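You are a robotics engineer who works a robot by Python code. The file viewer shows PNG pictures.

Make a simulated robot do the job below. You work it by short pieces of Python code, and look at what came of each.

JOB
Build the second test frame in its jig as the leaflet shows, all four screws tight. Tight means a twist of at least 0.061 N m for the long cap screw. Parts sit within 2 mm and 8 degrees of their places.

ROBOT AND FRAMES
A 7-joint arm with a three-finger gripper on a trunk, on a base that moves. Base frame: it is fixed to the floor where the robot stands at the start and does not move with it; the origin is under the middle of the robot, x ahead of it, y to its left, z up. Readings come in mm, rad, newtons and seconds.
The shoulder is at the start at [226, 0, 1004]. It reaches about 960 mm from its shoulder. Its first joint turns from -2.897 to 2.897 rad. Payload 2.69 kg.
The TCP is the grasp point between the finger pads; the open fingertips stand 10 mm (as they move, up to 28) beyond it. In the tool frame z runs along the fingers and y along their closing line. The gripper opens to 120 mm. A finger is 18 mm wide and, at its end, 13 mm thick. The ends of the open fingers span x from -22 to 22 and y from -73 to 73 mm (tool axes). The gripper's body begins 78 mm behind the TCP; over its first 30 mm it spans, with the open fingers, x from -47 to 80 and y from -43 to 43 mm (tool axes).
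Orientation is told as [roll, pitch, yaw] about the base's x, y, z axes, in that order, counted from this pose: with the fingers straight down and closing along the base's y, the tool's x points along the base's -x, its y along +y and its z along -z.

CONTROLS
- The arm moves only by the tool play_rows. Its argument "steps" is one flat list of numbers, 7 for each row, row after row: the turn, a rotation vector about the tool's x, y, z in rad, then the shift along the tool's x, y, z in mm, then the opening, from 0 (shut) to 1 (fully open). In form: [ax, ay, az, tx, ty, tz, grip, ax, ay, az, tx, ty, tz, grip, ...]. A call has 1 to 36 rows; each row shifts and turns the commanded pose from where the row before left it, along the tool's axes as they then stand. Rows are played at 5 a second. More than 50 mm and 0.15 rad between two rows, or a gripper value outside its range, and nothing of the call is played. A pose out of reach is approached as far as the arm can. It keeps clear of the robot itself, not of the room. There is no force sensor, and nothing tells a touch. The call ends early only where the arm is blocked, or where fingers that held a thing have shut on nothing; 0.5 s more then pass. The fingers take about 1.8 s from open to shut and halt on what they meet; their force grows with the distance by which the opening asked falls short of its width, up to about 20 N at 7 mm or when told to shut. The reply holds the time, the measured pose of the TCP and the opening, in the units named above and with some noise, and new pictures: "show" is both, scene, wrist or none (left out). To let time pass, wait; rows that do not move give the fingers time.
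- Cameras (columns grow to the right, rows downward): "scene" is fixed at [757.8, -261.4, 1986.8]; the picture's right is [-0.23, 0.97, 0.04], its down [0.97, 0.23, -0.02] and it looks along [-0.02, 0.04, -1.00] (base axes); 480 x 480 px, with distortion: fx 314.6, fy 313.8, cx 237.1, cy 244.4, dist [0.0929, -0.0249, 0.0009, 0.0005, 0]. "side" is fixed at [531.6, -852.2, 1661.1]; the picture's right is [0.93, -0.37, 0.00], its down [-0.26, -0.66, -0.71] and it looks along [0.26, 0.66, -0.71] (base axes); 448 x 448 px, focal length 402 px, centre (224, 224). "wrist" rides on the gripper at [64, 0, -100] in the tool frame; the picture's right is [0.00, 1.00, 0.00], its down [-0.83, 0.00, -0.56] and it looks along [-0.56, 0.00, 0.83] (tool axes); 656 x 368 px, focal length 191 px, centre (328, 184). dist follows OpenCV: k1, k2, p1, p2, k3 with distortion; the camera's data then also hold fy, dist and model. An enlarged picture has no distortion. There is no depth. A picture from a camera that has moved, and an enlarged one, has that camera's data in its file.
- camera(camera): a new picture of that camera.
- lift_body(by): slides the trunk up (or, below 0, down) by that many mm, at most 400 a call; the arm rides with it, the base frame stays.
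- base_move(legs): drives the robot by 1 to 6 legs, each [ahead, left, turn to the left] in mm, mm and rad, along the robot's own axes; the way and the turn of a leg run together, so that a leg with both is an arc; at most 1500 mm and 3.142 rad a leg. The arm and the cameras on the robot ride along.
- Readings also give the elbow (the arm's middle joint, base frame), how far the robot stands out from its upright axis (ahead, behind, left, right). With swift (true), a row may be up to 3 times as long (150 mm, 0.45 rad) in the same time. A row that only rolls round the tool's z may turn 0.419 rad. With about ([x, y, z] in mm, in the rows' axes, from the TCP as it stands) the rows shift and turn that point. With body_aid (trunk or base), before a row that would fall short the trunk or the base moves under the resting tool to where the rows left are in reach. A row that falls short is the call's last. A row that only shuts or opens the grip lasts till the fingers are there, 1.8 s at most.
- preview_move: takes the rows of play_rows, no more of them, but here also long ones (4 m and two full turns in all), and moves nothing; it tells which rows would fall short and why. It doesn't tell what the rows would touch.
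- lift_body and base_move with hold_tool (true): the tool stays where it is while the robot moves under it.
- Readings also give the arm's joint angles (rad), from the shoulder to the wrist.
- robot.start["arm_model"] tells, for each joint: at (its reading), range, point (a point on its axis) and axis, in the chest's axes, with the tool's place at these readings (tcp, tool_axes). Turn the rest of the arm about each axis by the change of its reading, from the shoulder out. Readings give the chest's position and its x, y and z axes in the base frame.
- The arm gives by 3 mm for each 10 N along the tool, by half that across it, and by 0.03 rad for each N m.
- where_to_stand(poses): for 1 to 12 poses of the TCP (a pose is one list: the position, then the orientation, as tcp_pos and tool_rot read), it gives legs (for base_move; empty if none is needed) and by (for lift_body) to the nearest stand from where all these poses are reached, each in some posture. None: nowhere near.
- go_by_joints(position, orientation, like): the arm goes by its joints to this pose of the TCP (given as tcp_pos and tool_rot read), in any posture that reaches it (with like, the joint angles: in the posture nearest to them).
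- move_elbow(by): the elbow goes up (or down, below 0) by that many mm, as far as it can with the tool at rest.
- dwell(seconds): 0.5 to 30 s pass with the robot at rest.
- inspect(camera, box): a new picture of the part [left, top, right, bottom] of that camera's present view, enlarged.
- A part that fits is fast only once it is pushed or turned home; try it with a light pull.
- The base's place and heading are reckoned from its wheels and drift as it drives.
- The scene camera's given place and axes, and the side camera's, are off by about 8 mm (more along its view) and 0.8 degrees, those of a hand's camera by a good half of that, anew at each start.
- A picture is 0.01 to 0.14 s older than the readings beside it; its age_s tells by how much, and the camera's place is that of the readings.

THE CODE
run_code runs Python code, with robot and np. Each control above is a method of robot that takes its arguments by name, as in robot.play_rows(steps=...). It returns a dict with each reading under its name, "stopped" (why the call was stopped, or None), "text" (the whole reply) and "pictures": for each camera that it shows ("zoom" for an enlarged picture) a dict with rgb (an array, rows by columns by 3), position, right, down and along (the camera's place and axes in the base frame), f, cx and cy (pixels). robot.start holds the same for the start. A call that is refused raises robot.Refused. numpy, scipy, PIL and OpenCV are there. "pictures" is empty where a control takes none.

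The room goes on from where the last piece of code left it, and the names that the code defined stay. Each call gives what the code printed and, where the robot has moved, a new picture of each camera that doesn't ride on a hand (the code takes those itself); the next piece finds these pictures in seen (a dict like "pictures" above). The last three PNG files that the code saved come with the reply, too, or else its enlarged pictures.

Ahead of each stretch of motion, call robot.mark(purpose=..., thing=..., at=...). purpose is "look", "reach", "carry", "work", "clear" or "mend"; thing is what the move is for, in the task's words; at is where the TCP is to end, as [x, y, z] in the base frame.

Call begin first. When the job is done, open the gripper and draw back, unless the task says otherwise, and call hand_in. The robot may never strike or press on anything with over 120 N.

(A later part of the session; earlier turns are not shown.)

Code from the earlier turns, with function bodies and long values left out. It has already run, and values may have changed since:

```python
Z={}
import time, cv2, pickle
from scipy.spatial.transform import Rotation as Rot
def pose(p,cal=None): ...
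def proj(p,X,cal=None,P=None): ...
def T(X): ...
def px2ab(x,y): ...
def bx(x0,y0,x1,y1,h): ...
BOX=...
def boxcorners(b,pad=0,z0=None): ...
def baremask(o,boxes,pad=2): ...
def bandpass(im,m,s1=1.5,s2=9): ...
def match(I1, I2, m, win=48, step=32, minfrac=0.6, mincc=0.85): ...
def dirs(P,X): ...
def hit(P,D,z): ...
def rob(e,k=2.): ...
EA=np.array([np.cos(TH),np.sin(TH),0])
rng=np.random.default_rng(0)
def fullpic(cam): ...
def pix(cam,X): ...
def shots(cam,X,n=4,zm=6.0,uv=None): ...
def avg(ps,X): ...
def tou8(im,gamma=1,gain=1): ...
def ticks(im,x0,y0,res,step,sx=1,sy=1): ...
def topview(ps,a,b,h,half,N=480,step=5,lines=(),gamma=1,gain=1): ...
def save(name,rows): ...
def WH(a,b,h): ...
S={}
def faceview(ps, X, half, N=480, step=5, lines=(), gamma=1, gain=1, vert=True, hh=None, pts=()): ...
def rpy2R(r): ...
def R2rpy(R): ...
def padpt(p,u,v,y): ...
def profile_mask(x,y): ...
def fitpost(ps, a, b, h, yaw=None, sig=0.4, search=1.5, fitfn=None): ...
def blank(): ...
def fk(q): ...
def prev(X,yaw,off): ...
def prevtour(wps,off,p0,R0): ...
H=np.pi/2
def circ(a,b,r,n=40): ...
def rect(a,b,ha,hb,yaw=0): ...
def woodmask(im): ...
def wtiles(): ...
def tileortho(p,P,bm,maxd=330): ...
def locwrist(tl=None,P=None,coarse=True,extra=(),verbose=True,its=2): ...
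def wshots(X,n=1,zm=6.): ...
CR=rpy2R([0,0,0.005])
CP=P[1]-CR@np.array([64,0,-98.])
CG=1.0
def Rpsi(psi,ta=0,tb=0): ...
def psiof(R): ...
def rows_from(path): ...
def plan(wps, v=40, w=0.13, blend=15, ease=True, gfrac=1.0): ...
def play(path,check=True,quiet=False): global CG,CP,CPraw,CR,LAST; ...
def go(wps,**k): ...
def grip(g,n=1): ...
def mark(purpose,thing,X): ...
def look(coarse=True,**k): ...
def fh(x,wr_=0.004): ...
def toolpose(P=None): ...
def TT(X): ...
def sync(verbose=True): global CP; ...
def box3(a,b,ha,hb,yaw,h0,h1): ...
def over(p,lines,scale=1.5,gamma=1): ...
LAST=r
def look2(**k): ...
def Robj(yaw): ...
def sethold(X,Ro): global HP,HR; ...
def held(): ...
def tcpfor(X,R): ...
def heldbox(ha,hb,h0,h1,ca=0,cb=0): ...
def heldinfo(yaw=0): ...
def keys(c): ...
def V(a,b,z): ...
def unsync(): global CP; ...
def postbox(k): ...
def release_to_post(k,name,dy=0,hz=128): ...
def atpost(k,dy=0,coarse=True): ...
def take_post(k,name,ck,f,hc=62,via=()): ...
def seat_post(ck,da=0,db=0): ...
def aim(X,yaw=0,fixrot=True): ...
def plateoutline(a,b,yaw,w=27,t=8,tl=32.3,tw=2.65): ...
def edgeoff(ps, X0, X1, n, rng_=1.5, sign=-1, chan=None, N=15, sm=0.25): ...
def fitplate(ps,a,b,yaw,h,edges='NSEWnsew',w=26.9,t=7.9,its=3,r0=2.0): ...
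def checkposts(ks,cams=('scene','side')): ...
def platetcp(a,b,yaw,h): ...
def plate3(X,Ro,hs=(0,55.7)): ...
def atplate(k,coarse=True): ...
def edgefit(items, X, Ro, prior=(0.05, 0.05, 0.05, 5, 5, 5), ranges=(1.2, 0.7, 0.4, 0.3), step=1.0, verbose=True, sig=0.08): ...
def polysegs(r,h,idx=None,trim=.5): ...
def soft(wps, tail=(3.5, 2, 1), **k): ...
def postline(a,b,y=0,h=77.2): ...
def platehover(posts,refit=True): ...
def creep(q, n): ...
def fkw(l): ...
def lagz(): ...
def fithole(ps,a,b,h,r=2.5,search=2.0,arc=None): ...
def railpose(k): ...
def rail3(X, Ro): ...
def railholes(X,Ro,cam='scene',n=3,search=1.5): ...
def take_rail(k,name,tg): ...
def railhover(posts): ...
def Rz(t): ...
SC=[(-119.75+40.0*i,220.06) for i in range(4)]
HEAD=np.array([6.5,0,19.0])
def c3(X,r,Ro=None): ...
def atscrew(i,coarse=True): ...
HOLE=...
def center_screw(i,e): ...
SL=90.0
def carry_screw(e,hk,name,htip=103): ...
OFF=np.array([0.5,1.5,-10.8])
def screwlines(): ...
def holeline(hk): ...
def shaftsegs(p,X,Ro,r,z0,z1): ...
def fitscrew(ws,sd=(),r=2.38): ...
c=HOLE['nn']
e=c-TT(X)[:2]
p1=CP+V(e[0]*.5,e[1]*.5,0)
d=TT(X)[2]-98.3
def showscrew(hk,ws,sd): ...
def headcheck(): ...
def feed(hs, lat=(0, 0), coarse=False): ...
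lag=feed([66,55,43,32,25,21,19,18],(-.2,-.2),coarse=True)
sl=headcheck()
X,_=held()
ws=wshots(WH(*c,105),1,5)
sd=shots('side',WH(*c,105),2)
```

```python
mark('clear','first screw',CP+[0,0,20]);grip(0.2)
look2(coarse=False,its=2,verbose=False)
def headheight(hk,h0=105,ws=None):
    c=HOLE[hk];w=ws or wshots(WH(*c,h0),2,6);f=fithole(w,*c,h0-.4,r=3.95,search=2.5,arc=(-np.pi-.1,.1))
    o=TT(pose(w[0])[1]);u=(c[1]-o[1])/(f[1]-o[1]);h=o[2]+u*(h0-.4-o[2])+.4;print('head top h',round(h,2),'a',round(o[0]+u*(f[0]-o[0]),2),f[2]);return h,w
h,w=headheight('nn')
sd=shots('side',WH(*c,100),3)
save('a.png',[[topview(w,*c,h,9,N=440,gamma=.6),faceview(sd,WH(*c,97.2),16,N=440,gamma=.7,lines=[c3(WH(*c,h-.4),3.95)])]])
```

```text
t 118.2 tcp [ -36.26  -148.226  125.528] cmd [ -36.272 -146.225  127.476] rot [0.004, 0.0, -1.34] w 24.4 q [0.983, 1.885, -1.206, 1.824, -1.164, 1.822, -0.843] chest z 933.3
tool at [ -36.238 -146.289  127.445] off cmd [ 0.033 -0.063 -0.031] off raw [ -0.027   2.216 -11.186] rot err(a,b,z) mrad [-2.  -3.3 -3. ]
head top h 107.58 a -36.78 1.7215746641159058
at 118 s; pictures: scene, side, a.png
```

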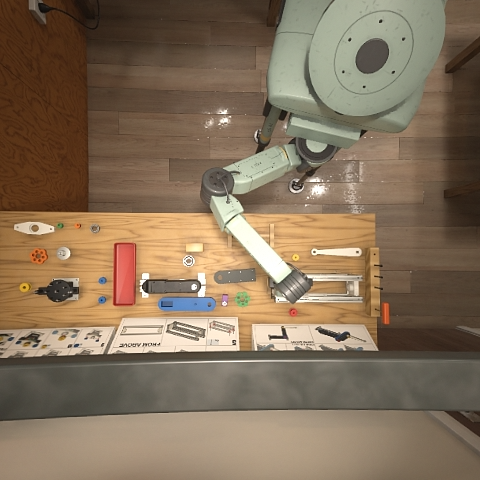

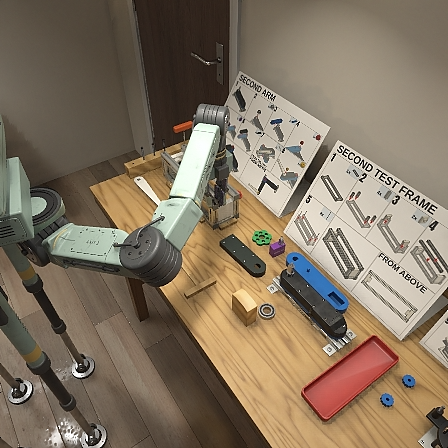

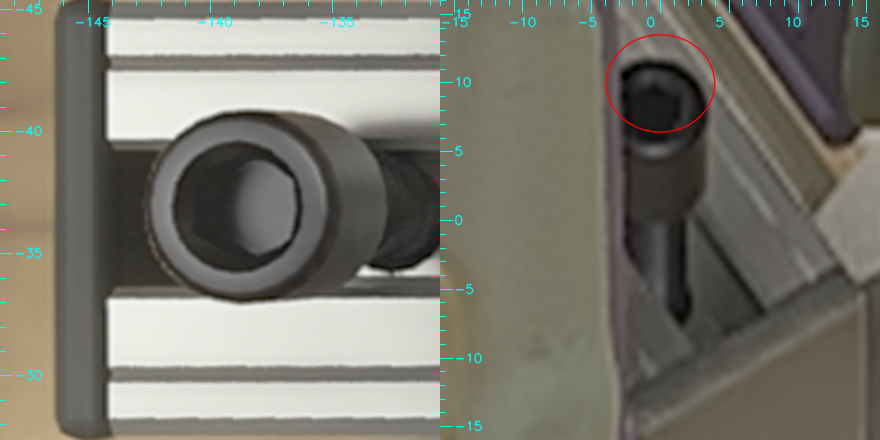

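```python
def fetch_screw(i,name,off):
    global OFF
    OFF=np.array(off);unsync();t=TT(CP);Rn=Rpsi(-H);tp=WH(SC[i][0]+.25,SC[i][1]-.2,93.2)-Rn@HEAD
    mark('reach',name,tp)
    play(soft([(WH(t[0],t[1],146),),(WH(t[0],t[1],156),),(tp+[0,0,42],Rn,0.2),(tp+[0,0,1.2],)],tail=(3,1.5),v=40,blend=9))
    e=atscrew(i)
    for k in range(2):
        if abs(e[0]-6.5)<.8 and abs(e[1])<.6 and e[2]<20.6: break
        e=center_screw(i,e)
    if abs(e[0]-6.5)<.9 and abs(e[1])<.8:
        grip(0);e=atscrew(i,False)
    return e
e=fetch_screw(1,'second screw',[1.2,1.8,-11.0])
```

```text
t 121.4 tcp [-81.465 210.926 110.528] cmd [-79.5  213.36 113.4 ] rot [0.004, 0.0, -1.34] w 24.4 q [0.147, 1.946, -1.314, 1.772, -1.15, 1.73, -0.087] chest z 933.5
loc n 172 med 0.52 sd [0.21 0.17 0.07 0.06 0.07 0.02] last 0.01
tool at [-80.464 213.213 111.854] off cmd [-0.964 -0.147 -1.546] off raw [  0.236   1.653 -12.546] rot err(a,b,z) mrad [-2.7 -3.  -3. ]
head [-79.505 219.761   2.39 ] in tool [ 6.601  0.884 18.64 ]
t 121.9 tcp [-80.348 210.869 110.528] cmd [-79.978 213.268 112.215] rot [0.003, 0.001, -1.342] w 24.4 q [0.147, 1.946, -1.314, 1.766, -1.15, 1.731, -0.091] chest z 933.5
loc n 172 med 0.53 sd [0.21 0.17 0.07 0.06 0.06 0.02] last 0.02
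tool at [-79.372 213.039 112.795] off cmd [ 0.606 -0.229  0.58 ] off raw [  0.842   1.424 -11.966] rot err(a,b,z) mrad [-2.5 -2.9 -3.6]
head [-79.531 219.803   2.39 ] in tool [ 6.812 -0.24  19.577]
t 122.9 tcp [-80.325 210.966 110.528] cmd [-79.372 213.039 112.795] rot [0.002, -0.001, -1.339] w 8.0 q [0.147, 1.946, -1.314, 1.766, -1.15, 1.731, -0.091] chest z 933.5
loc n 168 med 0.45 sd [0.21 0.18 0.07 0.06 0.06 0.02] last 0.01
tool at [-79.462 213.15  112.822] off cmd [-0.09   0.11   0.027] off raw [  0.752   1.534 -11.939] rot err(a,b,z) mrad [-2.9 -2.9 -3. ]
head [-79.341 219.83    2.224] in tool [ 6.738  0.044 19.602]
at 123 s; pictures: scene, side, a.png
```

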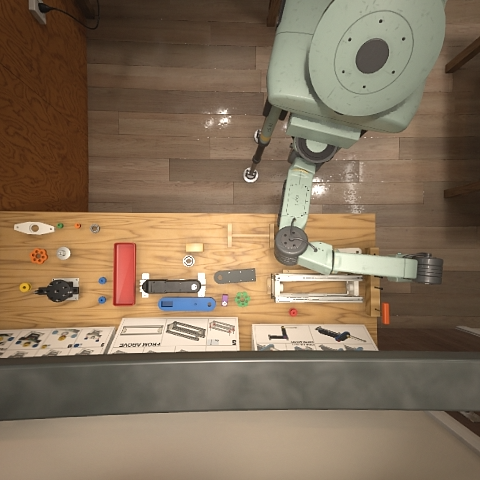

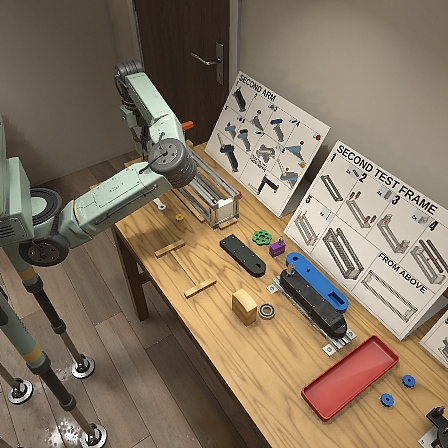

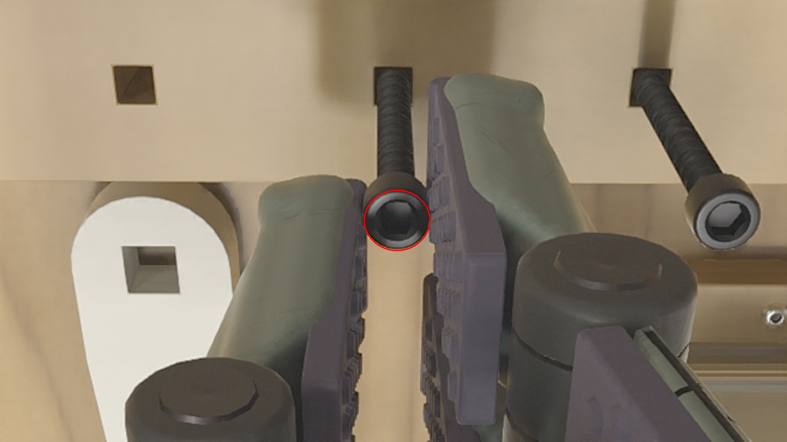

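```python
for k in('fn','nf','ff'):
    f=fithole(shots('scene',WH(*HOLE[k],91),3),*HOLE[k],91.2);print(k,f)
    if f[2]>1.5: HOLE[k]=f[:2]
OFF=np.array([-0.3,1.8,-11.7])
carry_screw(e,'fn','second screw',101)
look2();X,Ro=heldinfo()
ws=wshots(X+[0,0,10],3,6);sd=shots('side',X+[0,0,22],6)
X,Ro=fitscrew(ws,sd);showscrew('fn',ws,sd)
```

```text
fn [  37.534 -139.346    2.332]
nf [-36.93  140.617   2.181]
ff [ 37.969 140.537   2.122]
t 127.2 tcp [  37.64  -147.666  208.328] cmd [  37.751 -146.345  210.602] rot [0.005, 0.001, -1.341] w 8.0 q [0.728, 1.967, -1.189, 1.377, -1.222, 1.993, -0.993] chest z 934.2
loc n 323 med 0.6 sd [0.19 0.19 0.12 0.07 0.08 0.05] last 0.01
tool at [  37.887 -145.826  210.302] off cmd [ 0.136  0.518 -0.3  ] off raw [ -0.164   2.318 -12.   ] rot err(a,b,z) mrad [-2.9 -2.5 -3. ]
held at [  37.962 -139.141  100.68 ] rot(a,b,z) mrad [0.  0.4 0. ]
edgefit n 360 inl 0.91 d [ 3.36  1.09 -0.   -0.02  0.02  0.  ] sd [0.99 0.72 1.   0.04 0.05 0.01]
held at [  37.843 -138.817  100.681] rot(a,b,z) mrad [3.4 1.5 0. ]
at 127 s; pictures: scene, side, a.png
```

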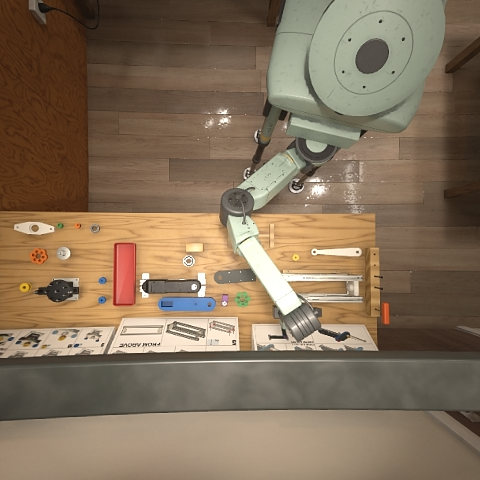

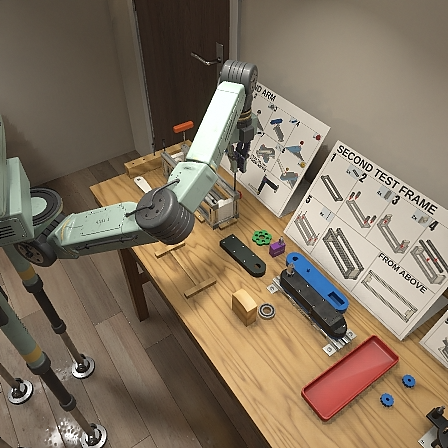

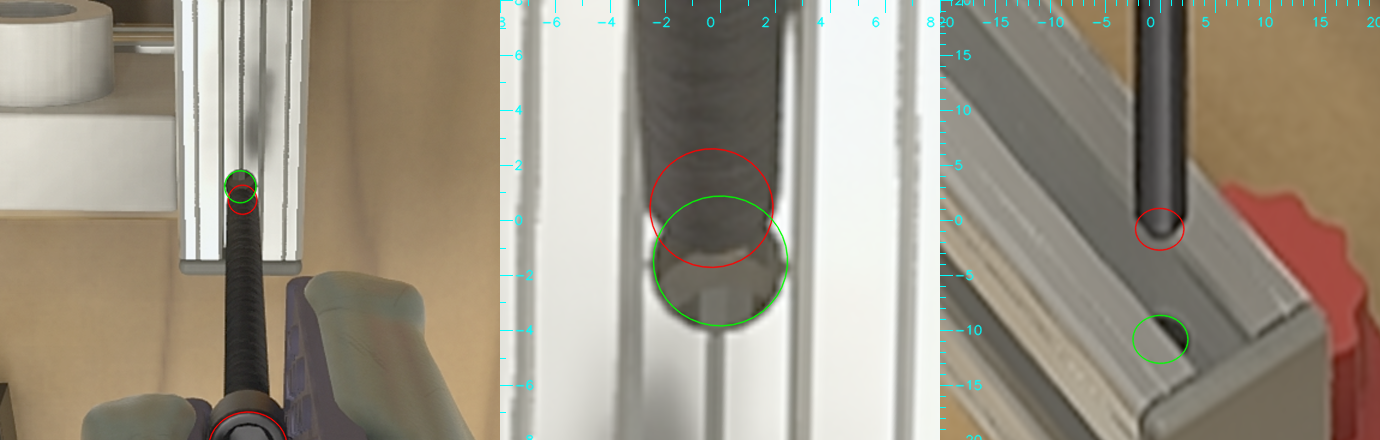

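```python
def insert_screw(hk,name):
    c=HOLE[hk];e=c-TT(held()[0])[:2]
    lag=feed([98,95,92,90,88],e*.55);sl=headcheck()
    if lag>1.4 or sl>.7: return False
    e=c-TT(held()[0])[:2];lag=feed([83,79,76.5,74],e*.3);sl=headcheck()
    if lag>1.4 or sl>.7: return False
    e=c-TT(held()[0])[:2];lag=feed([66,55,43,32,24,20,17.5],e*.3,coarse=True)
    if lag>1.6: return False
    mark('clear',name,CP+[0,0,20]);grip(0.2);return True
def after_insert(hk):
    look2(coarse=False,its=2,verbose=False);c=HOLE[hk];w=wshots(WH(*c,105),2,6);sd=shots('side',WH(*c,100),3)
    save('a.png',[[topview(w,*c,105.3,9,N=400,gamma=.6,lines=[circ(*c,3.95)]),faceview(sd,WH(*c,97.2),16,N=400,gamma=.7,lines=[c3(WH(*c,105.1),3.95)])]])
ok=insert_screw('fn','second screw');print(ok);after_insert('fn')
```

```text
t 128.5 tcp [  36.736 -147.144  195.528] cmd [  37.717 -146.117  197.621] rot [0.005, 0.001, -1.341] w 8.0 q [0.744, 1.948, -1.196, 1.414, -1.229, 1.974, -0.981] chest z 934.2
tool at [  37.034 -146.478  196.984] off cmd [-0.682 -0.361 -0.636] off raw [ -0.847   1.957 -12.636] rot err(a,b,z) mrad [-3.1 -2.7 -2.9]
held at [  37.018 -139.491   87.362] rot(a,b,z) mrad [3.2 1.2 0.1]
head slip [ 0.053 -0.042] 2.175823211669922
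t 129.6 tcp [  37.737 -147.689  181.928] cmd [  37.189 -146.435  183.622] rot [0.003, 0.001, -1.341] w 8.0 q [0.749, 1.929, -1.206, 1.442, -1.237, 1.955, -0.972] chest z 934.1
tool at [  38.061 -145.797  183.736] off cmd [0.872 0.638 0.113] off raw [  0.025   2.595 -12.523] rot err(a,b,z) mrad [-3.  -1.8 -3.2]
held at [  37.946 -138.804   74.114] rot(a,b,z) mrad [ 3.3  2.2 -0.2]
head slip [ 0.026 -0.047] 2.237421989440918
t 131.3 tcp [  36.077 -146.886  125.228] cmd [  37.937 -145.959  127.122] rot [0.003, -0.001, -1.341] w 8.0 q [0.803, 1.895, -1.302, 1.562, -1.239, 1.827, -0.951] chest z 934.4
tool at [  36.95  -145.707  127.519] off cmd [-0.987  0.252  0.398] off raw [ -0.962   2.847 -12.125] rot err(a,b,z) mrad [-2.9 -2.5 -2.8]
held at [  36.911 -138.702   17.898] rot(a,b,z) mrad [3.4 1.4 0.3]
t 132.1 tcp [  36.1   -146.789  125.228] cmd [  36.95  -145.707  127.519] rot [0.003, -0.001, -1.341] w 24.6 q [0.803, 1.895, -1.302, 1.562, -1.239, 1.827, -0.949] chest z 934.5
True
tool at [  36.961 -145.607  127.442] off cmd [ 0.011  0.1   -0.078] off raw [ -0.951   2.948 -12.203] rot err(a,b,z) mrad [-3.  -2.3 -2.7]
at 132 s; pictures: scene, side, a.png
```

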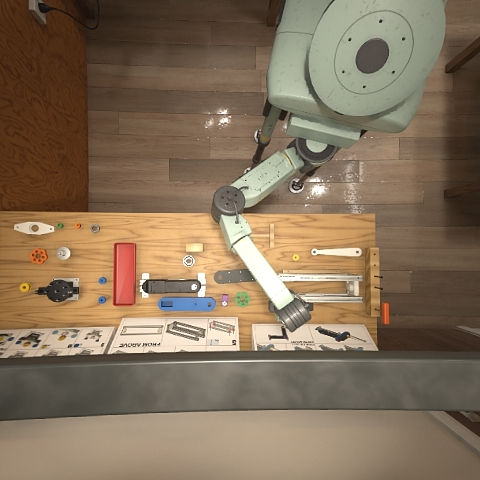

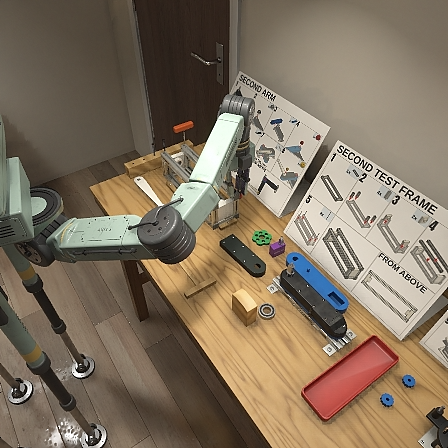

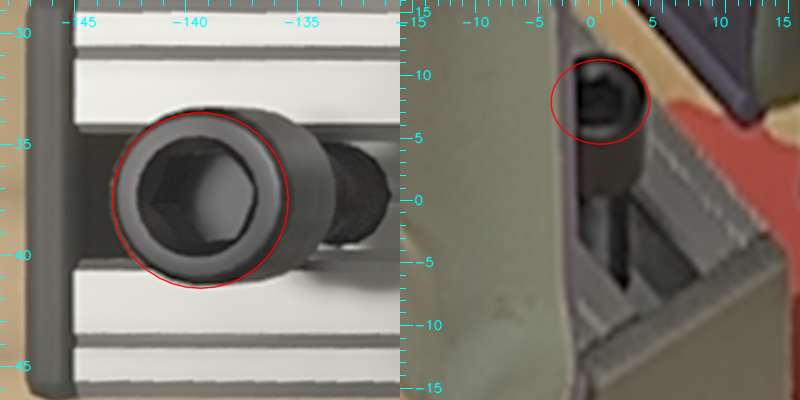

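```python
e=fetch_screw(2,'third screw',[0.3,1.6,-12.2])
if 7<LAST['grip_width']<9:
    OFF=np.array([0.6,1.6,-11.7])
    carry_screw(e,'nf','third screw',101)
    look2();X,Ro=heldinfo()
    ws=wshots(X+[0,0,10],3,6);sd=shots('side',X+[0,0,22],6)
    showscrew('nf',ws,sd)
```

```text
t 135.4 tcp [-38.725 212.667 111.428] cmd [-39.5  213.36 113.4 ] rot [0.003, -0.001, -1.341] w 24.6 q [0.122, 1.986, -1.395, 1.634, -1.143, 1.705, -0.218] chest z 932.2
loc n 159 med 0.37 sd [0.19 0.26 0.07 0.09 0.06 0.02] last 0.0
tool at [-37.831 213.206 113.63 ] off cmd [ 1.669 -0.154  0.23 ] off raw [  1.969   1.446 -11.97 ] rot err(a,b,z) mrad [-3.2 -2.2 -3.1]
head [-39.705 219.715   1.441] in tool [ 6.568 -1.939 20.405]
t 136.3 tcp [-39.71  211.974 109.428] cmd [-38.898 213.243 112.225] rot [0.003, -0.001, -1.341] w 24.6 q [0.124, 1.984, -1.396, 1.641, -1.145, 1.702, -0.215] chest z 932.2
loc n 155 med 0.42 sd [0.21 0.29 0.07 0.1  0.06 0.02] last 0.02
tool at [-39.15  213.457 111.813] off cmd [-0.252  0.213 -0.412] off raw [  1.716   1.659 -12.382] rot err(a,b,z) mrad [-2.6 -2.9 -3. ]
head [-39.727 219.7     1.418] in tool [ 6.291 -0.65  18.594]
t 136.9 tcp [-42.001 210.973 108.628] cmd [-39.508 213.341 112.218] rot [0.002, 0.002, -1.34] w 24.6 q [0.126, 1.984, -1.395, 1.644, -1.143, 1.702, -0.211] chest z 932.2
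loc n 151 med 0.48 sd [0.21 0.29 0.08 0.1  0.06 0.02] last 0.01
tool at [-40.141 213.46  111.355] off cmd [-0.633  0.119 -0.863] off raw [  1.083   1.778 -13.245] rot err(a,b,z) mrad [-2.6 -2.7 -2.4]
head [-39.724 219.679   1.343] in tool [ 6.268  0.353 18.14 ]
t 137.9 tcp [-42.001 210.973 108.628] cmd [-40.141 213.46  111.355] rot [0.002, 0.002, -1.34] w 8.1 q [0.126, 1.984, -1.395, 1.644, -1.143, 1.7, -0.211] chest z 932.2
loc n 132 med 0.4 sd [0.21 0.32 0.08 0.11 0.06 0.02] last 0.01
tool at [-40.085 213.43  111.358] off cmd [ 0.056 -0.03   0.003] off raw [  1.139   1.748 -13.242] rot err(a,b,z) mrad [-2.8 -2.6 -2.7]
head [-39.992 219.655   1.443] in tool [ 6.275  0.03  18.141]
t 140.2 tcp [-37.136 134.415 206.628] cmd [-36.727 134.091 209.141] rot [0.002, 0.002, -1.34] w 8.1 q [0.295, 2.072, -1.222, 1.569, -1.045, 1.876, -0.349] chest z 932.2
loc n 312 med 0.43 sd [0.13 0.11 0.07 0.05 0.05 0.02] last 0.01
tool at [-36.128 134.967 208.164] off cmd [ 0.599  0.876 -0.976] off raw [  1.199   2.476 -12.676] rot err(a,b,z) mrad [-2.7 -2.5 -2.8]
held at [-36.042 141.199 100.006] rot(a,b,z) mrad [ 0.1  0.1 -0.1]
at 140 s; pictures: scene, side, a.png
```

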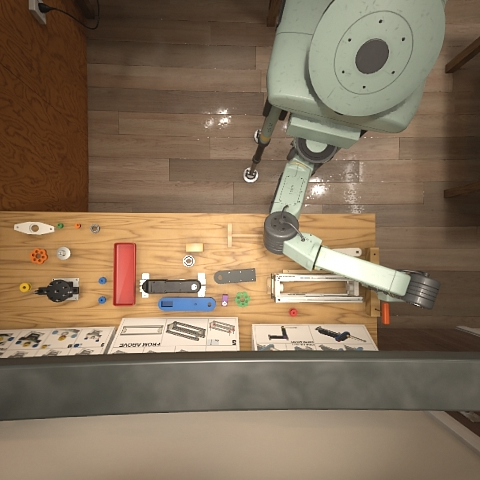

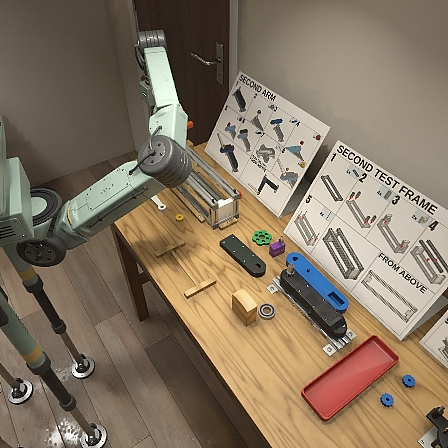

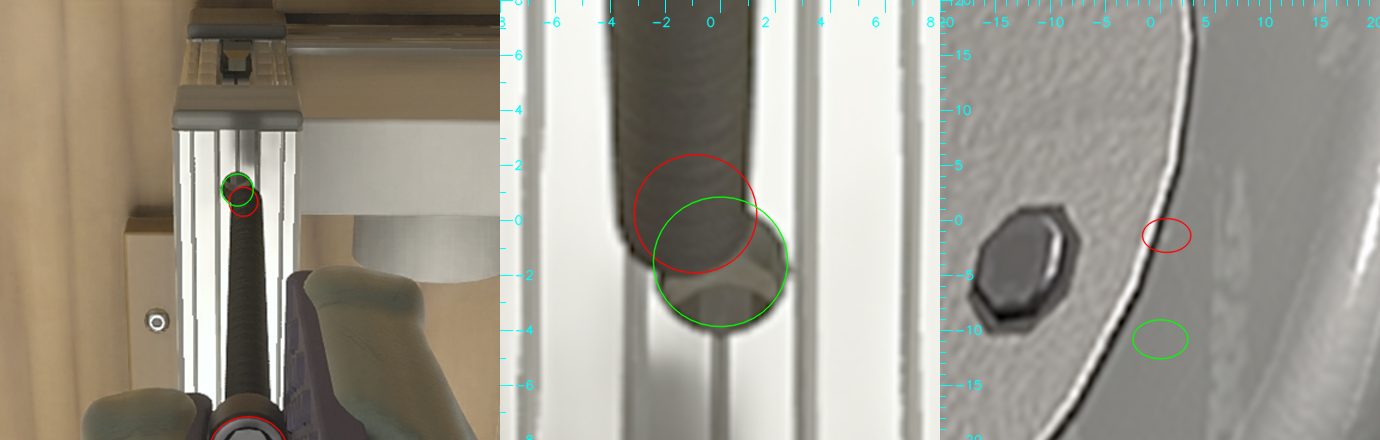

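```python
def tipbias(db=.35):
    X,Ro=held();Xh=X+Ro[:,2]*SL;Ro=Rot.from_rotvec(EA*db/SL).as_matrix()@Ro;sethold(Xh-Ro[:,2]*SL,Ro)
X,Ro=fitscrew(ws);tipbias();X,_=heldinfo()
c=HOLE['nf'];e=c-TT(X)[:2]
lag=feed([99,97.6],e*.6);e=c-TT(held()[0])[:2];print(e)
if np.linalg.norm(e)<.8:
    ok=insert_screw('nf','third screw');print(ok);after_insert('nf')
else:
    showscrew('nf',wshots(held()[0],1,6),())
```

```text
edgefit n 120 inl 1.0 d [ 1.47 -5.43 -0.   -0.    0.02  0.  ] sd [1.93 0.7  1.   0.04 0.05 0.01]
held at [-35.555 141.348 100.008] rot(a,b,z) mrad [ 1.5 -5.4 -0.1]
held at [-35.555 141.698 100.009] rot(a,b,z) mrad [ 5.4 -5.4 -0.1]
t 140.9 tcp [-38.471 132.675 203.828] cmd [-36.954 134.319 205.755] rot [0.002, 0.002, -1.34] w 8.1 q [0.302, 2.068, -1.22, 1.583, -1.045, 1.871, -0.344] chest z 932.2
tool at [-37.64  133.926 205.573] off cmd [-0.686 -0.392 -0.183] off raw [  0.512   2.084 -12.859] rot err(a,b,z) mrad [-2.6 -2.7 -2.8]
held at [-37.045 140.673  97.418] rot(a,b,z) mrad [ 5.6 -5.6 -0.1]
[ 0.116 -0.056]
t 142.2 tcp [-37.148 133.493 194.828] cmd [-37.577 133.896 196.154] rot [0.004, 0.002, -1.34] w 8.1 q [0.305, 2.058, -1.229, 1.6, -1.054, 1.857, -0.339] chest z 932.2
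tool at [-36.871 134.106 197.037] off cmd [0.705 0.211 0.883] off raw [  1.217   2.295 -11.976] rot err(a,b,z) mrad [-2.2 -2.6 -3. ]
held at [-36.29  140.896  88.886] rot(a,b,z) mrad [ 6.  -5.4 -0.4]
head slip [-0.045  0.089] 2.2122907638549805
t 143.3 tcp [-36.536 133.04  178.928] cmd [-37.063 134.023 182.152] rot [0.002, 0.0, -1.34] w 8.1 q [0.312, 2.039, -1.243, 1.635, -1.068, 1.833, -0.328] chest z 932.2
tool at [-37.26  134.194 181.677] off cmd [-0.196  0.171 -0.474] off raw [  1.021   2.466 -12.45 ] rot err(a,b,z) mrad [-3.9 -2.9 -2.8]
held at [-36.648 140.797  73.514] rot(a,b,z) mrad [ 4.3 -5.7 -0.2]
head slip [-0.033  0.077] 2.1752126216888428
t 145.1 tcp [-37.887 132.537 124.128] cmd [-37.344 134.14  125.663] rot [0.004, 0.002, -1.34] w 8.1 q [0.339, 1.969, -1.3, 1.749, -1.127, 1.745, -0.293] chest z 932.2
tool at [-38.101 133.491 125.842] off cmd [-0.756 -0.648  0.179] off raw [  0.265   1.818 -12.271] rot err(a,b,z) mrad [-2.7 -2.8 -2.7]
held at [-37.493 140.221  17.687] rot(a,b,z) mrad [ 5.4 -5.7 -0. ]
t 145.9 tcp [-37.79  132.514 123.928] cmd [-38.101 133.491 125.842] rot [0.002, 0.002, -1.34] w 24.1 q [0.339, 1.969, -1.3, 1.749, -1.127, 1.745, -0.293] chest z 932.1
True
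tool at [-37.957 133.432 125.63 ] off cmd [ 0.144 -0.06  -0.212] off raw [  0.409   1.758 -12.483] rot err(a,b,z) mrad [-2.8 -2.7 -2.8]
at 146 s; pictures: scene, side, a.png
```

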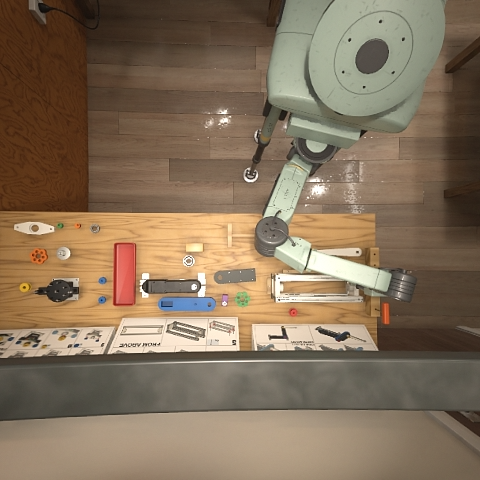

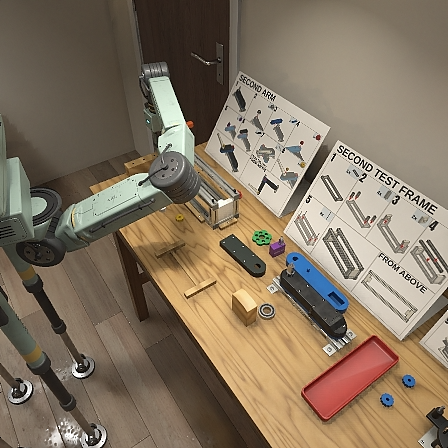

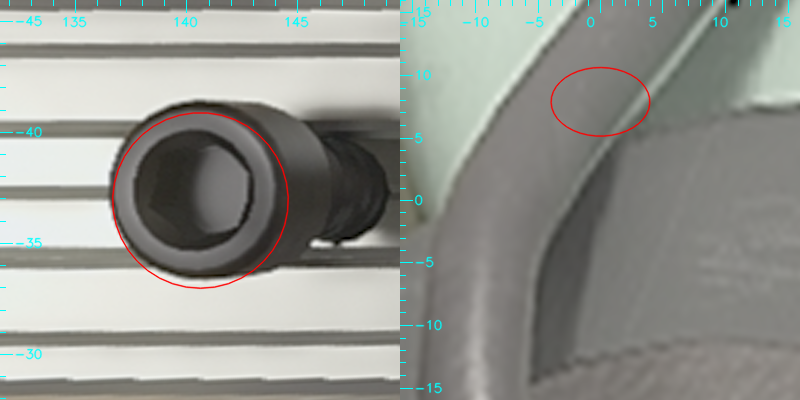

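```python
SC[3]=(0.0,220.0)
e=fetch_screw(3,'fourth screw',[1.2,1.6,-12.3])
KW=wshots(WH(80,220,90),2,3)
if 7<LAST['grip_width']<9:
    OFF=np.array([0.8,2.0,-12.5])
    carry_screw(e,'ff','fourth screw',101)
    look2();X,Ro=heldinfo()
    ws=wshots(X+[0,0,10],3,6);X,Ro=fitscrew(ws);tipbias(.2);heldinfo()
    showscrew('ff',ws,())
    KW2=wshots(WH(80,220,90),2,3)
```

```text
t 147.9 tcp [  0.24  211.907 112.128] cmd [  0.25 213.3  113.4 ] rot [0.004, 0.002, -1.34] w 24.1 q [0.077, 1.965, -1.424, 1.497, -1.187, 1.735, -0.314] chest z 932.2
loc n 88 med 0.45 sd [0.26 0.29 0.16 0.1  0.1  0.05] last 0.02
tool at [  1.027 212.854 114.296] off cmd [ 0.777 -0.446  0.896] off raw [  1.977   1.154 -11.404] rot err(a,b,z) mrad [-2.6 -2.5 -3.5]
head [  1.556 220.656   0.922] in tool [ 7.858  0.449 21.076]
t 148.5 tcp [ -0.258 212.846 109.928] cmd [  1.274 213.601 112.219] rot [0.004, 0.002, -1.34] w 24.1 q [0.075, 1.962, -1.428, 1.499, -1.189, 1.731, -0.312] chest z 932.2
loc n 82 med 0.46 sd [0.36 0.38 0.34 0.1  0.16 0.1 ] last 0.03
tool at [  1.064 214.025 112.24 ] off cmd [-0.21   0.424  0.021] off raw [  1.767   1.578 -11.384] rot err(a,b,z) mrad [-2.2 -2.9 -3.9]
head [  0.615 220.995   0.95 ] in tool [ 7.01  -0.53  19.023]
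t 149.5 tcp [ -0.281 212.749 109.828] cmd [  1.064 214.025 112.24 ] rot [0.004, 0.002, -1.34] w 8.2 q [0.075, 1.962, -1.428, 1.499, -1.189, 1.731, -0.312] chest z 932.2
loc n 109 med 0.44 sd [0.22 0.2  0.13 0.07 0.08 0.04] last 0.02
tool at [  0.897 214.134 111.963] off cmd [-0.167  0.109 -0.276] off raw [  1.6     1.687 -11.66 ] rot err(a,b,z) mrad [-3.1 -3.2 -2.9]
head [  1.027 221.299   0.882] in tool [ 7.223  0.049 18.741]
t 152.1 tcp [ 37.879 131.424 208.428] cmd [ 38.204 133.036 209.741] rot [0.004, 0.002, -1.34] w 8.2 q [0.168, 2.059, -1.328, 1.285, -1.147, 1.911, -0.546] chest z 932.2
loc n 199 med 0.44 sd [0.17 0.2  0.13 0.08 0.07 0.05] last 0.0
tool at [ 38.318 132.852 210.528] off cmd [ 0.113 -0.184  0.788] off raw [  0.913   1.816 -11.712] rot err(a,b,z) mrad [-2.5 -2.9 -2.7]
held at [ 38.422 140.076 101.769] rot(a,b,z) mrad [0.5 0.2 0.2]
edgefit n 120 inl 0.98 d [-0.02  8.28 -0.   -0.03 -0.    0.  ] sd [1.91 0.68 1.   0.04 0.05 0.01]
held at [ 37.644 140.072 101.772] rot(a,b,z) mrad [0.5 8.5 0.2]
held at [ 37.644 140.272 101.772] rot(a,b,z) mrad [2.7 8.5 0.2]
at 152 s; pictures: scene, side, a.png
```

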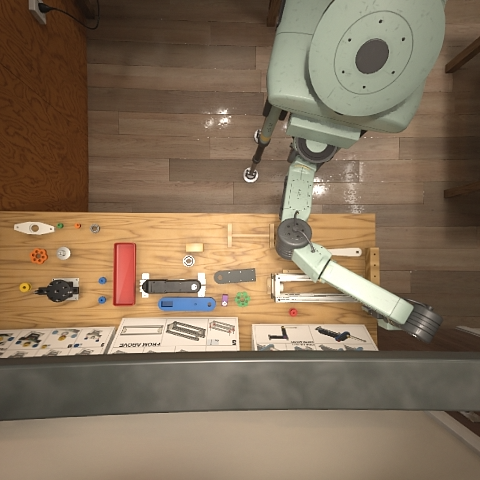

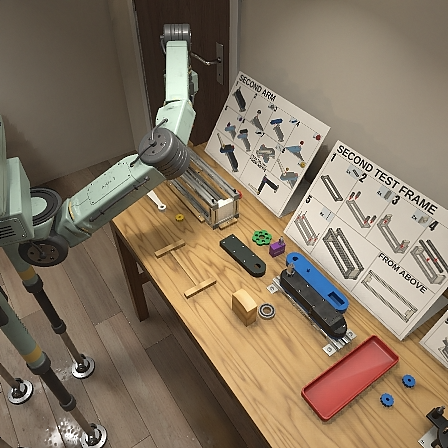

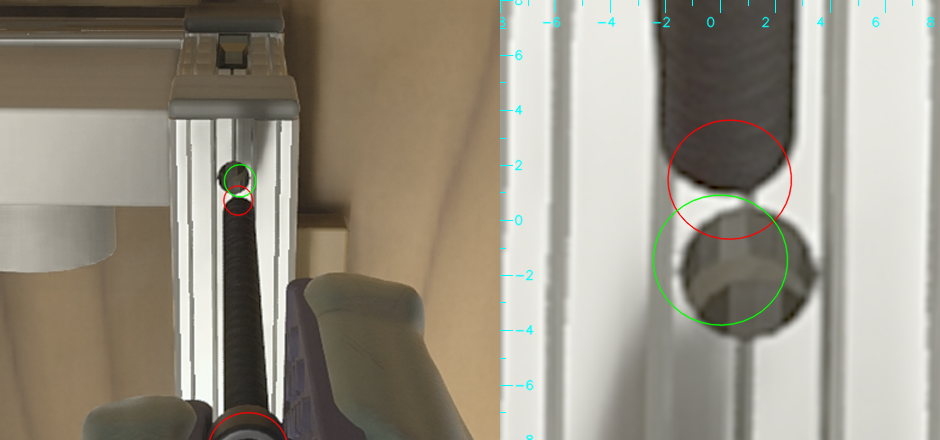

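```python
f=fithole(ws,*HOLE['ff'],91.2);print('hole',f);HOLE['ff']=f[:2]
X,Ro=held();Xh=X+Ro[:,2]*SL;q=TT(Xh);w=wshots(Xh,2,6)
f=fithole(w,q[0],q[1],q[2]-.4,r=3.95,search=2.5,arc=(-np.pi-.1,.1));print('head',q,f)
sethold(WH(f[0],f[1],q[2]-SL),Robj(0));fitscrew(ws);tipbias(.2);heldinfo()
showscrew('ff',ws,())
```

```text
hole [ 36.95  141.012   2.774]
head [ 38.408 140.025 191.769] [ 38.456 138.452   2.32 ]
edgefit n 120 inl 1.0 d [ 1.54  8.29  0.01 -0.    0.02  0.  ] sd [1.93 0.72 1.   0.04 0.05 0.01]
held at [ 37.708 138.607 101.772] rot(a,b,z) mrad [1.5 8.3 0. ]
held at [ 37.708 138.807 101.773] rot(a,b,z) mrad [3.8 8.3 0. ]
at 152 s; pictures: a.png
```

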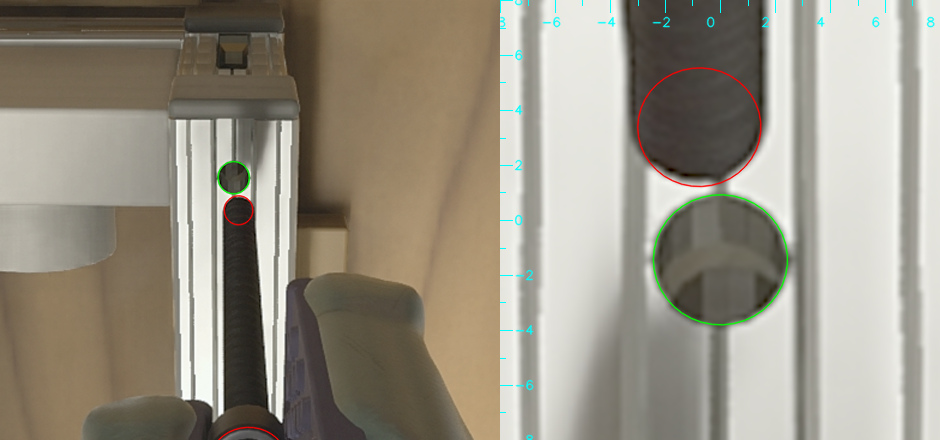

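```python
def damp(e,d=.45): return np.where(np.abs(e)>2*d,e-np.sign(e)*d,e*.5)
c=HOLE['ff'];e=c-TT(held()[0])[:2]
lag=feed([100,98.6,97.8],damp(e));e=c-TT(held()[0])[:2];print(e)
if np.linalg.norm(e)<.8:
    ok=insert_screw('ff','fourth screw');print(ok);after_insert('ff')
else:
    showscrew('ff',wshots(held()[0],1,6),())
```

```text
t 152.9 tcp [ 35.555 134.643 204.928] cmd [ 37.939 134.607 206.556] rot [0.003, -0.004, -1.342] w 8.2 q [0.168, 2.054, -1.332, 1.295, -1.147, 1.906, -0.538] chest z 932.2
tool at [ 37.39  135.372 206.758] off cmd [-0.549  0.764  0.202] off raw [  0.364   2.581 -11.51 ] rot err(a,b,z) mrad [-3.6 -2.9 -3.1]
held at [ 36.777 141.214  97.996] rot(a,b,z) mrad [ 2.7  8.3 -0.4]
[ 0.173 -0.201]
t 154.3 tcp [ 37.433 133.892 192.728] cmd [ 37.485 135.261 196.762] rot [0.003, -0.002, -1.342] w 8.2 q [0.176, 2.04, -1.337, 1.321, -1.154, 1.887, -0.527] chest z 932.2
tool at [ 37.871 135.308 195.562] off cmd [ 0.386  0.047 -1.2  ] off raw [  0.75    2.628 -12.71 ] rot err(a,b,z) mrad [-2.8 -3.4 -3.5]
held at [ 37.318 141.232  86.804] rot(a,b,z) mrad [ 3.5  7.8 -0.7]
head slip [-0.028 -0.025] 2.3683652877807617
t 155.3 tcp [ 38.412 133.251 181.928] cmd [ 37.761 135.242 182.758] rot [0.001, -0.002, -1.342] w 8.2 q [0.19, 2.023, -1.342, 1.353, -1.161, 1.868, -0.518] chest z 932.2
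tool at [ 37.904 133.966 183.289] off cmd [ 0.143 -1.277  0.531] off raw [  0.894   1.351 -12.179] rot err(a,b,z) mrad [-3.  -2.8 -3.1]
held at [ 37.28  139.872  74.53 ] rot(a,b,z) mrad [ 3.3  8.4 -0.3]
head slip [-0.037 -0.032] 2.3279714584350586
t 157.0 tcp [ 36.809 133.423 125.328] cmd [ 37.805 134.308 126.258] rot [0.003, -0.001, -1.341] w 8.2 q [0.225, 1.951, -1.384, 1.471, -1.204, 1.778, -0.475] chest z 932.2
tool at [ 37.526 134.872 126.711] off cmd [-0.279  0.564  0.453] off raw [  0.615   1.916 -11.727] rot err(a,b,z) mrad [-2.8 -3.  -3. ]
held at [ 36.926 140.797  17.953] rot(a,b,z) mrad [ 3.5  8.2 -0.3]
t 157.8 tcp [ 36.809 133.423 124.928] cmd [ 37.526 134.872 126.711] rot [0.004, 0.001, -1.343] w 24.3 q [0.225, 1.951, -1.386, 1.471, -1.206, 1.778, -0.475] chest z 932.2
True
tool at [ 37.519 134.809 126.195] off cmd [-0.007 -0.063 -0.516] off raw [  0.608   1.853 -12.242] rot err(a,b,z) mrad [-2.6 -3.2 -3.3]
at 158 s; pictures: scene, side, a.png
```

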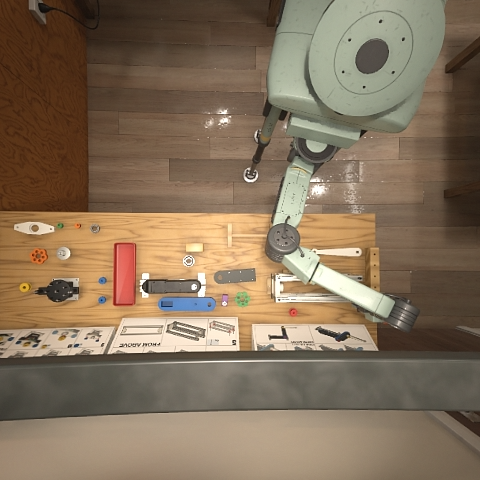

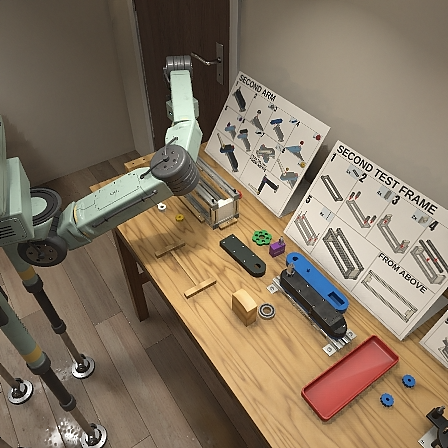

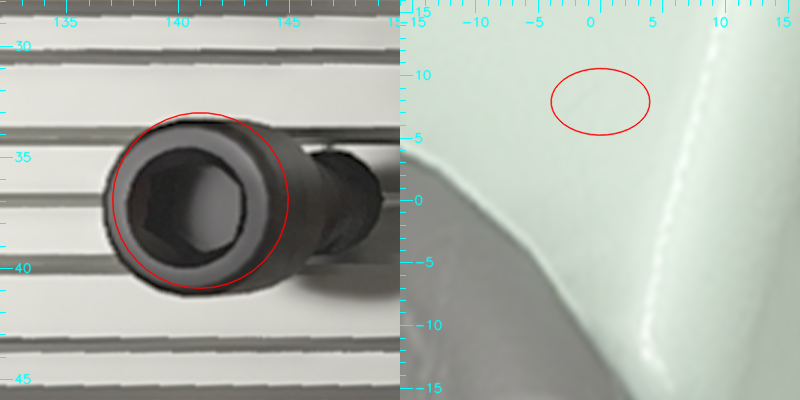

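```python
def hbox(X,Ro,l=35,w=9,h0=-18,h1=0):
    r=rect(0,0,l,w);L=[X+np.c_[r,np.full(5,h)]@Ro.T for h in(h0,h1)];return L+[np.array([L[0][i],L[1][i]]) for i in range(4)]
Xk=WH(80.1,220,123);Ls=hbox(Xk,Robj(0),35,9,-20)+[np.array([Xk-[0,0,20],WH(80.1,220,44.8)])]
KW3=wshots(WH(80,220,100),2,3)
save('a.png',[[over(KW[0],Ls,1,.8),over(KW2[0],Ls,1,.8)],[over(Z['s_rack'],Ls,2)[:368,240:],over(Z['t_rack'],Ls,2)[592:,200:856]]])
```

```text
at 158 s; pictures: a.png
```

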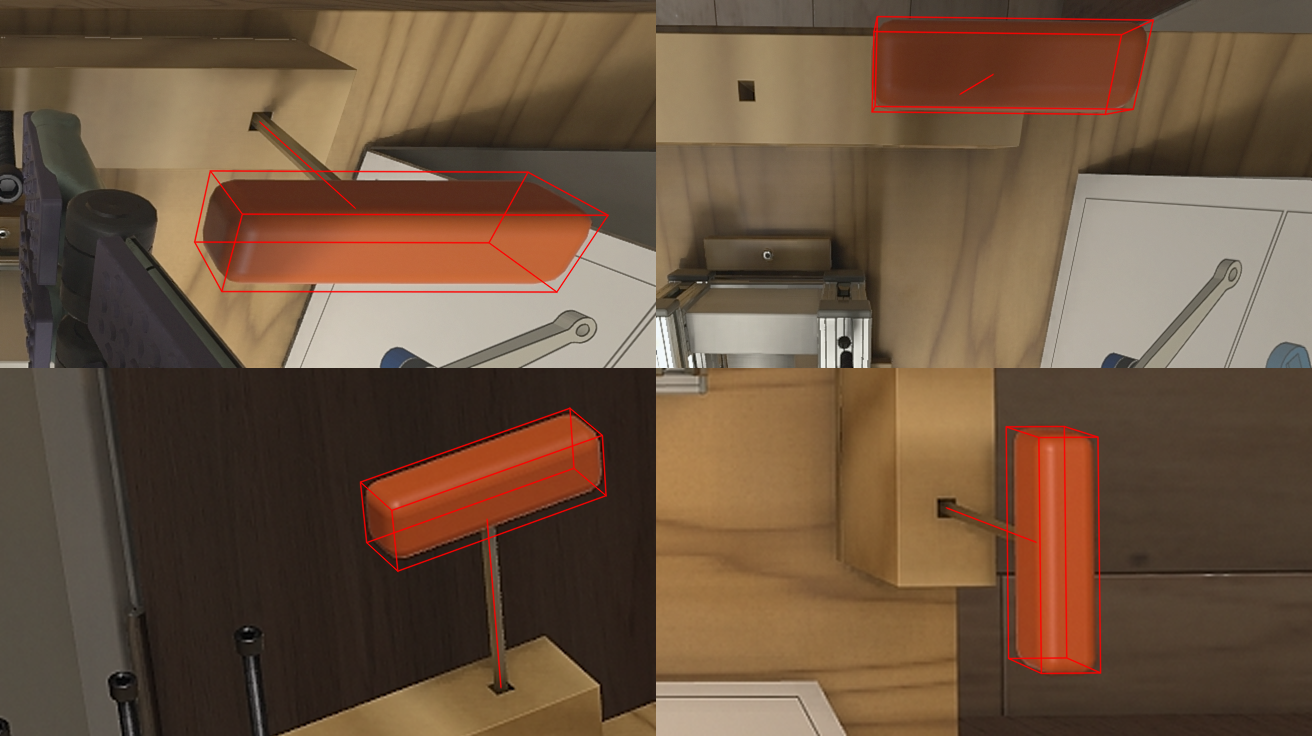

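```python
def hexd(x,y,ang):
    # distance-like measure: half the across-flats size of the hexagon through (x,y); corners at ang
    return np.max([np.abs(x*np.cos(ang+np.pi/6+k*np.pi/3)+y*np.sin(ang+np.pi/6+k*np.pi/3)) for k in range(3)],0)
def hexline(a,b,ang,af=4.2): t=ang+np.arange(7)*np.pi/3;return np.c_[a+af/np.sqrt(3)*np.cos(t),b+af/np.sqrt(3)*np.sin(t)]
def sockview(w,c,h,N=400,lines=()):
    res=11/N;aa,bb=np.meshgrid(c[0]-5.5+np.arange(N)*res,c[1]-5.5+np.arange(N)*res,indexing='ij')
    im=avg(w,WH(aa,bb,np.full(aa.shape,h)));m=np.hypot(aa-c[0],bb-c[1])<3.3;lo,hi=np.percentile(im[m],[1,99])
    im=tou8((im-lo+3)/(hi-lo+3)*255,.6);ticks(im,c[1]-5.5,c[0]-5.5,res,2)
    for L in lines: cv2.polylines(im,[(np.c_[(L[:,1]-c[1]+5.5)/res,(L[:,0]-c[0]+5.5)/res]*16).astype(np.int32)],False,(255,0,0),1,cv2.LINE_AA,4)
    return im
WS={k:wshots(WH(*HOLE[k],105),5,6) for k in('ff','nf')}
SS={k:shots('scene',WH(*HOLE[k],105),10) for k in('fn','nn')}
K6=wshots(WH(80,220,65),4,6)
o=TT(pose(K6[0])[1]);print(o,np.degrees(np.arctan2(220-o[1],80-o[0])))
save('a.png',[[sockview(WS['ff'],(37.2,140.4),105.5,360),sockview(WS['nf'],(-37.4,140.4),105.5,360),sockview(SS['fn'],(37.3,-139.5),105.5,360),sockview(SS['nn'],(-36.9,-139.5),105.5,360)],
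 [faceview(K6,WH(80.1,220,58),8,N=360,gamma=.7,step=2),faceview(KW,WH(80.1,220,65),8,N=360,gamma=.7,step=2),faceview(S['key'][0],WH(80.1,220,65),8,N=360,gamma=.7,step=2),faceview(S['key'][1],WH(80.1,220,80),8,N=360,gamma=.7,step=2)]])
```

```text
[ 36.097 200.288 233.223] 24.179151881563936
at 158 s; pictures: a.png
```

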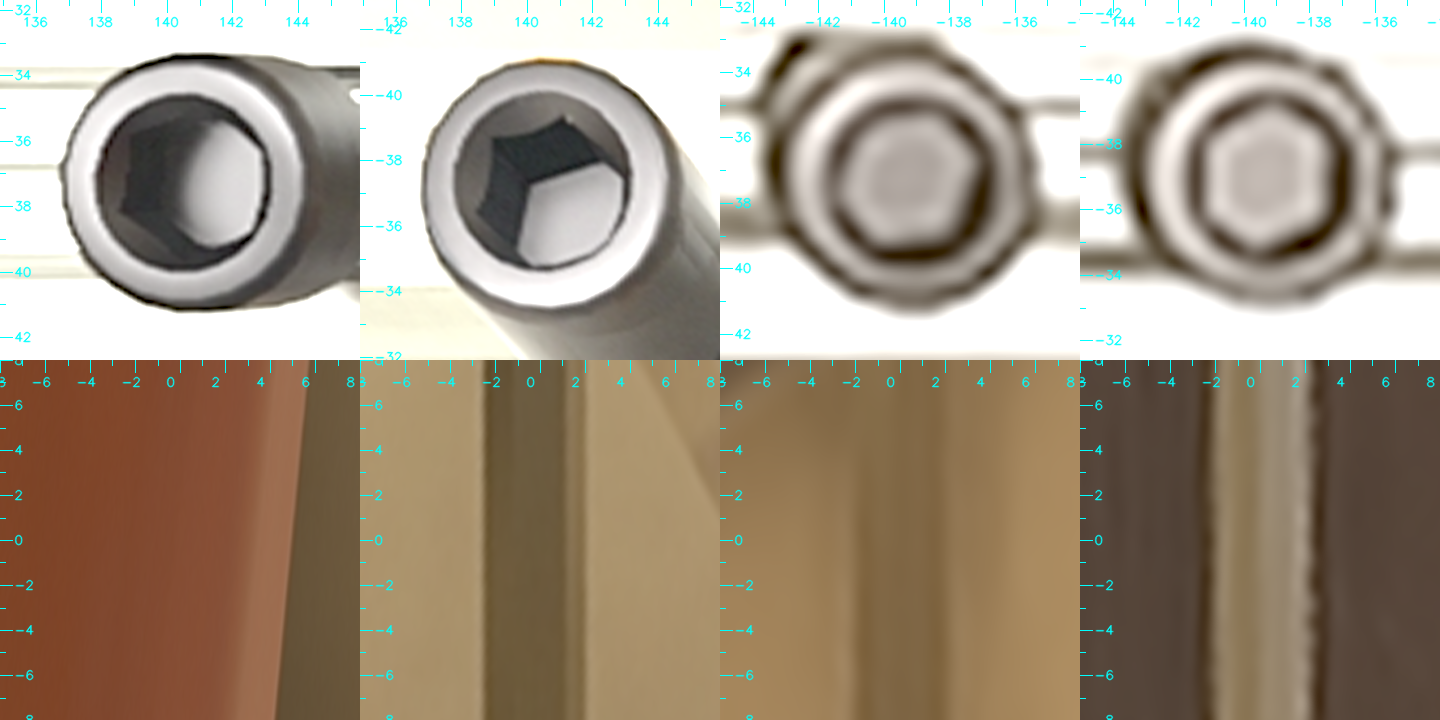

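```python
SOCK={'ff':np.array([37.3,140.45,105.5,np.radians(-9)]),'nf':np.array([-37.35,140.45,105.5,np.radians(-12)]),'fn':np.array([37.35,-139.3,105.5,np.radians(-18)]),'nn':np.array([-36.9,-139.2,105.5,np.radians(-7)])}
del BOX['screws']
OFF=np.array([1.2,1.4,-11.8]);unsync();t=TT(CP);tp=WH(80.1,220,118);Rn=Rpsi(0.002)
mark('reach','hex key',tp)
play(soft([(WH(t[0],t[1],145),),(WH(t[0]+3,t[1]+10,168),Rpsi(-H+.2),0.32),(tp+[0,0,48],Rn),(tp+[0,0,1],)],tail=(3,1.5),v=40,w=.145,blend=9))
def handlefit(X0,Ro):
    # outline of the rounded handle against the background, by colour
    w=wshots(X0-[0,0,5],1,2.0)[0];hsv=cv2.cvtColor(cv2.GaussianBlur(w['rgb'],(0,0),.8).astype(np.float32)/255,cv2.COLOR_RGB2HSV)
    return w,((hsv[...,0]<24)&(hsv[...,1]>.5))
look2();R,p=toolpose();print(R.T@(Xk-p))
w,m=handlefit(Xk,Robj(0))
def rbox(X,Ro,p,l=35,w=9,hh=10,r=4):
    # silhouette of the rounded handle; X is the middle of its top
    u=rng.normal(size=(1500,3));u/=np.linalg.norm(u,axis=1)[:,None]
    P=(np.sign(u)*[l-r,w-r,hh-r]+u*r-[0,0,hh])@Ro.T+X;h=cv2.convexHull(proj(p,P).astype(np.float32),returnPoints=False)[:,0];return P[np.r_[h,h[0]]]
save('a.png',[over(w,[rbox(Xk,Robj(0),w)],1.5,.8)])
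```

```text
t 161.4 tcp [ 78.597 218.3   116.128] cmd [ 80.1 220.  119. ] rot [-0.001, 0.002, 0.236] w 38.3 q [-0.091, 1.857, -1.374, 1.129, -1.386, 1.866, -2.094] chest z 932.2
loc n 107 med 0.42 sd [0.72 0.57 0.17 0.12 0.17 0.16] last 0.01
tool at [ 78.903 219.968 119.055] off cmd [-1.197 -0.032  0.055] off raw [  0.003   1.368 -11.745] rot err(a,b,z) mrad [ 0.3 -0.5 -0.7]
[-1.199  0.032 -3.944]
at 161 s; pictures: scene, side, a.png
```

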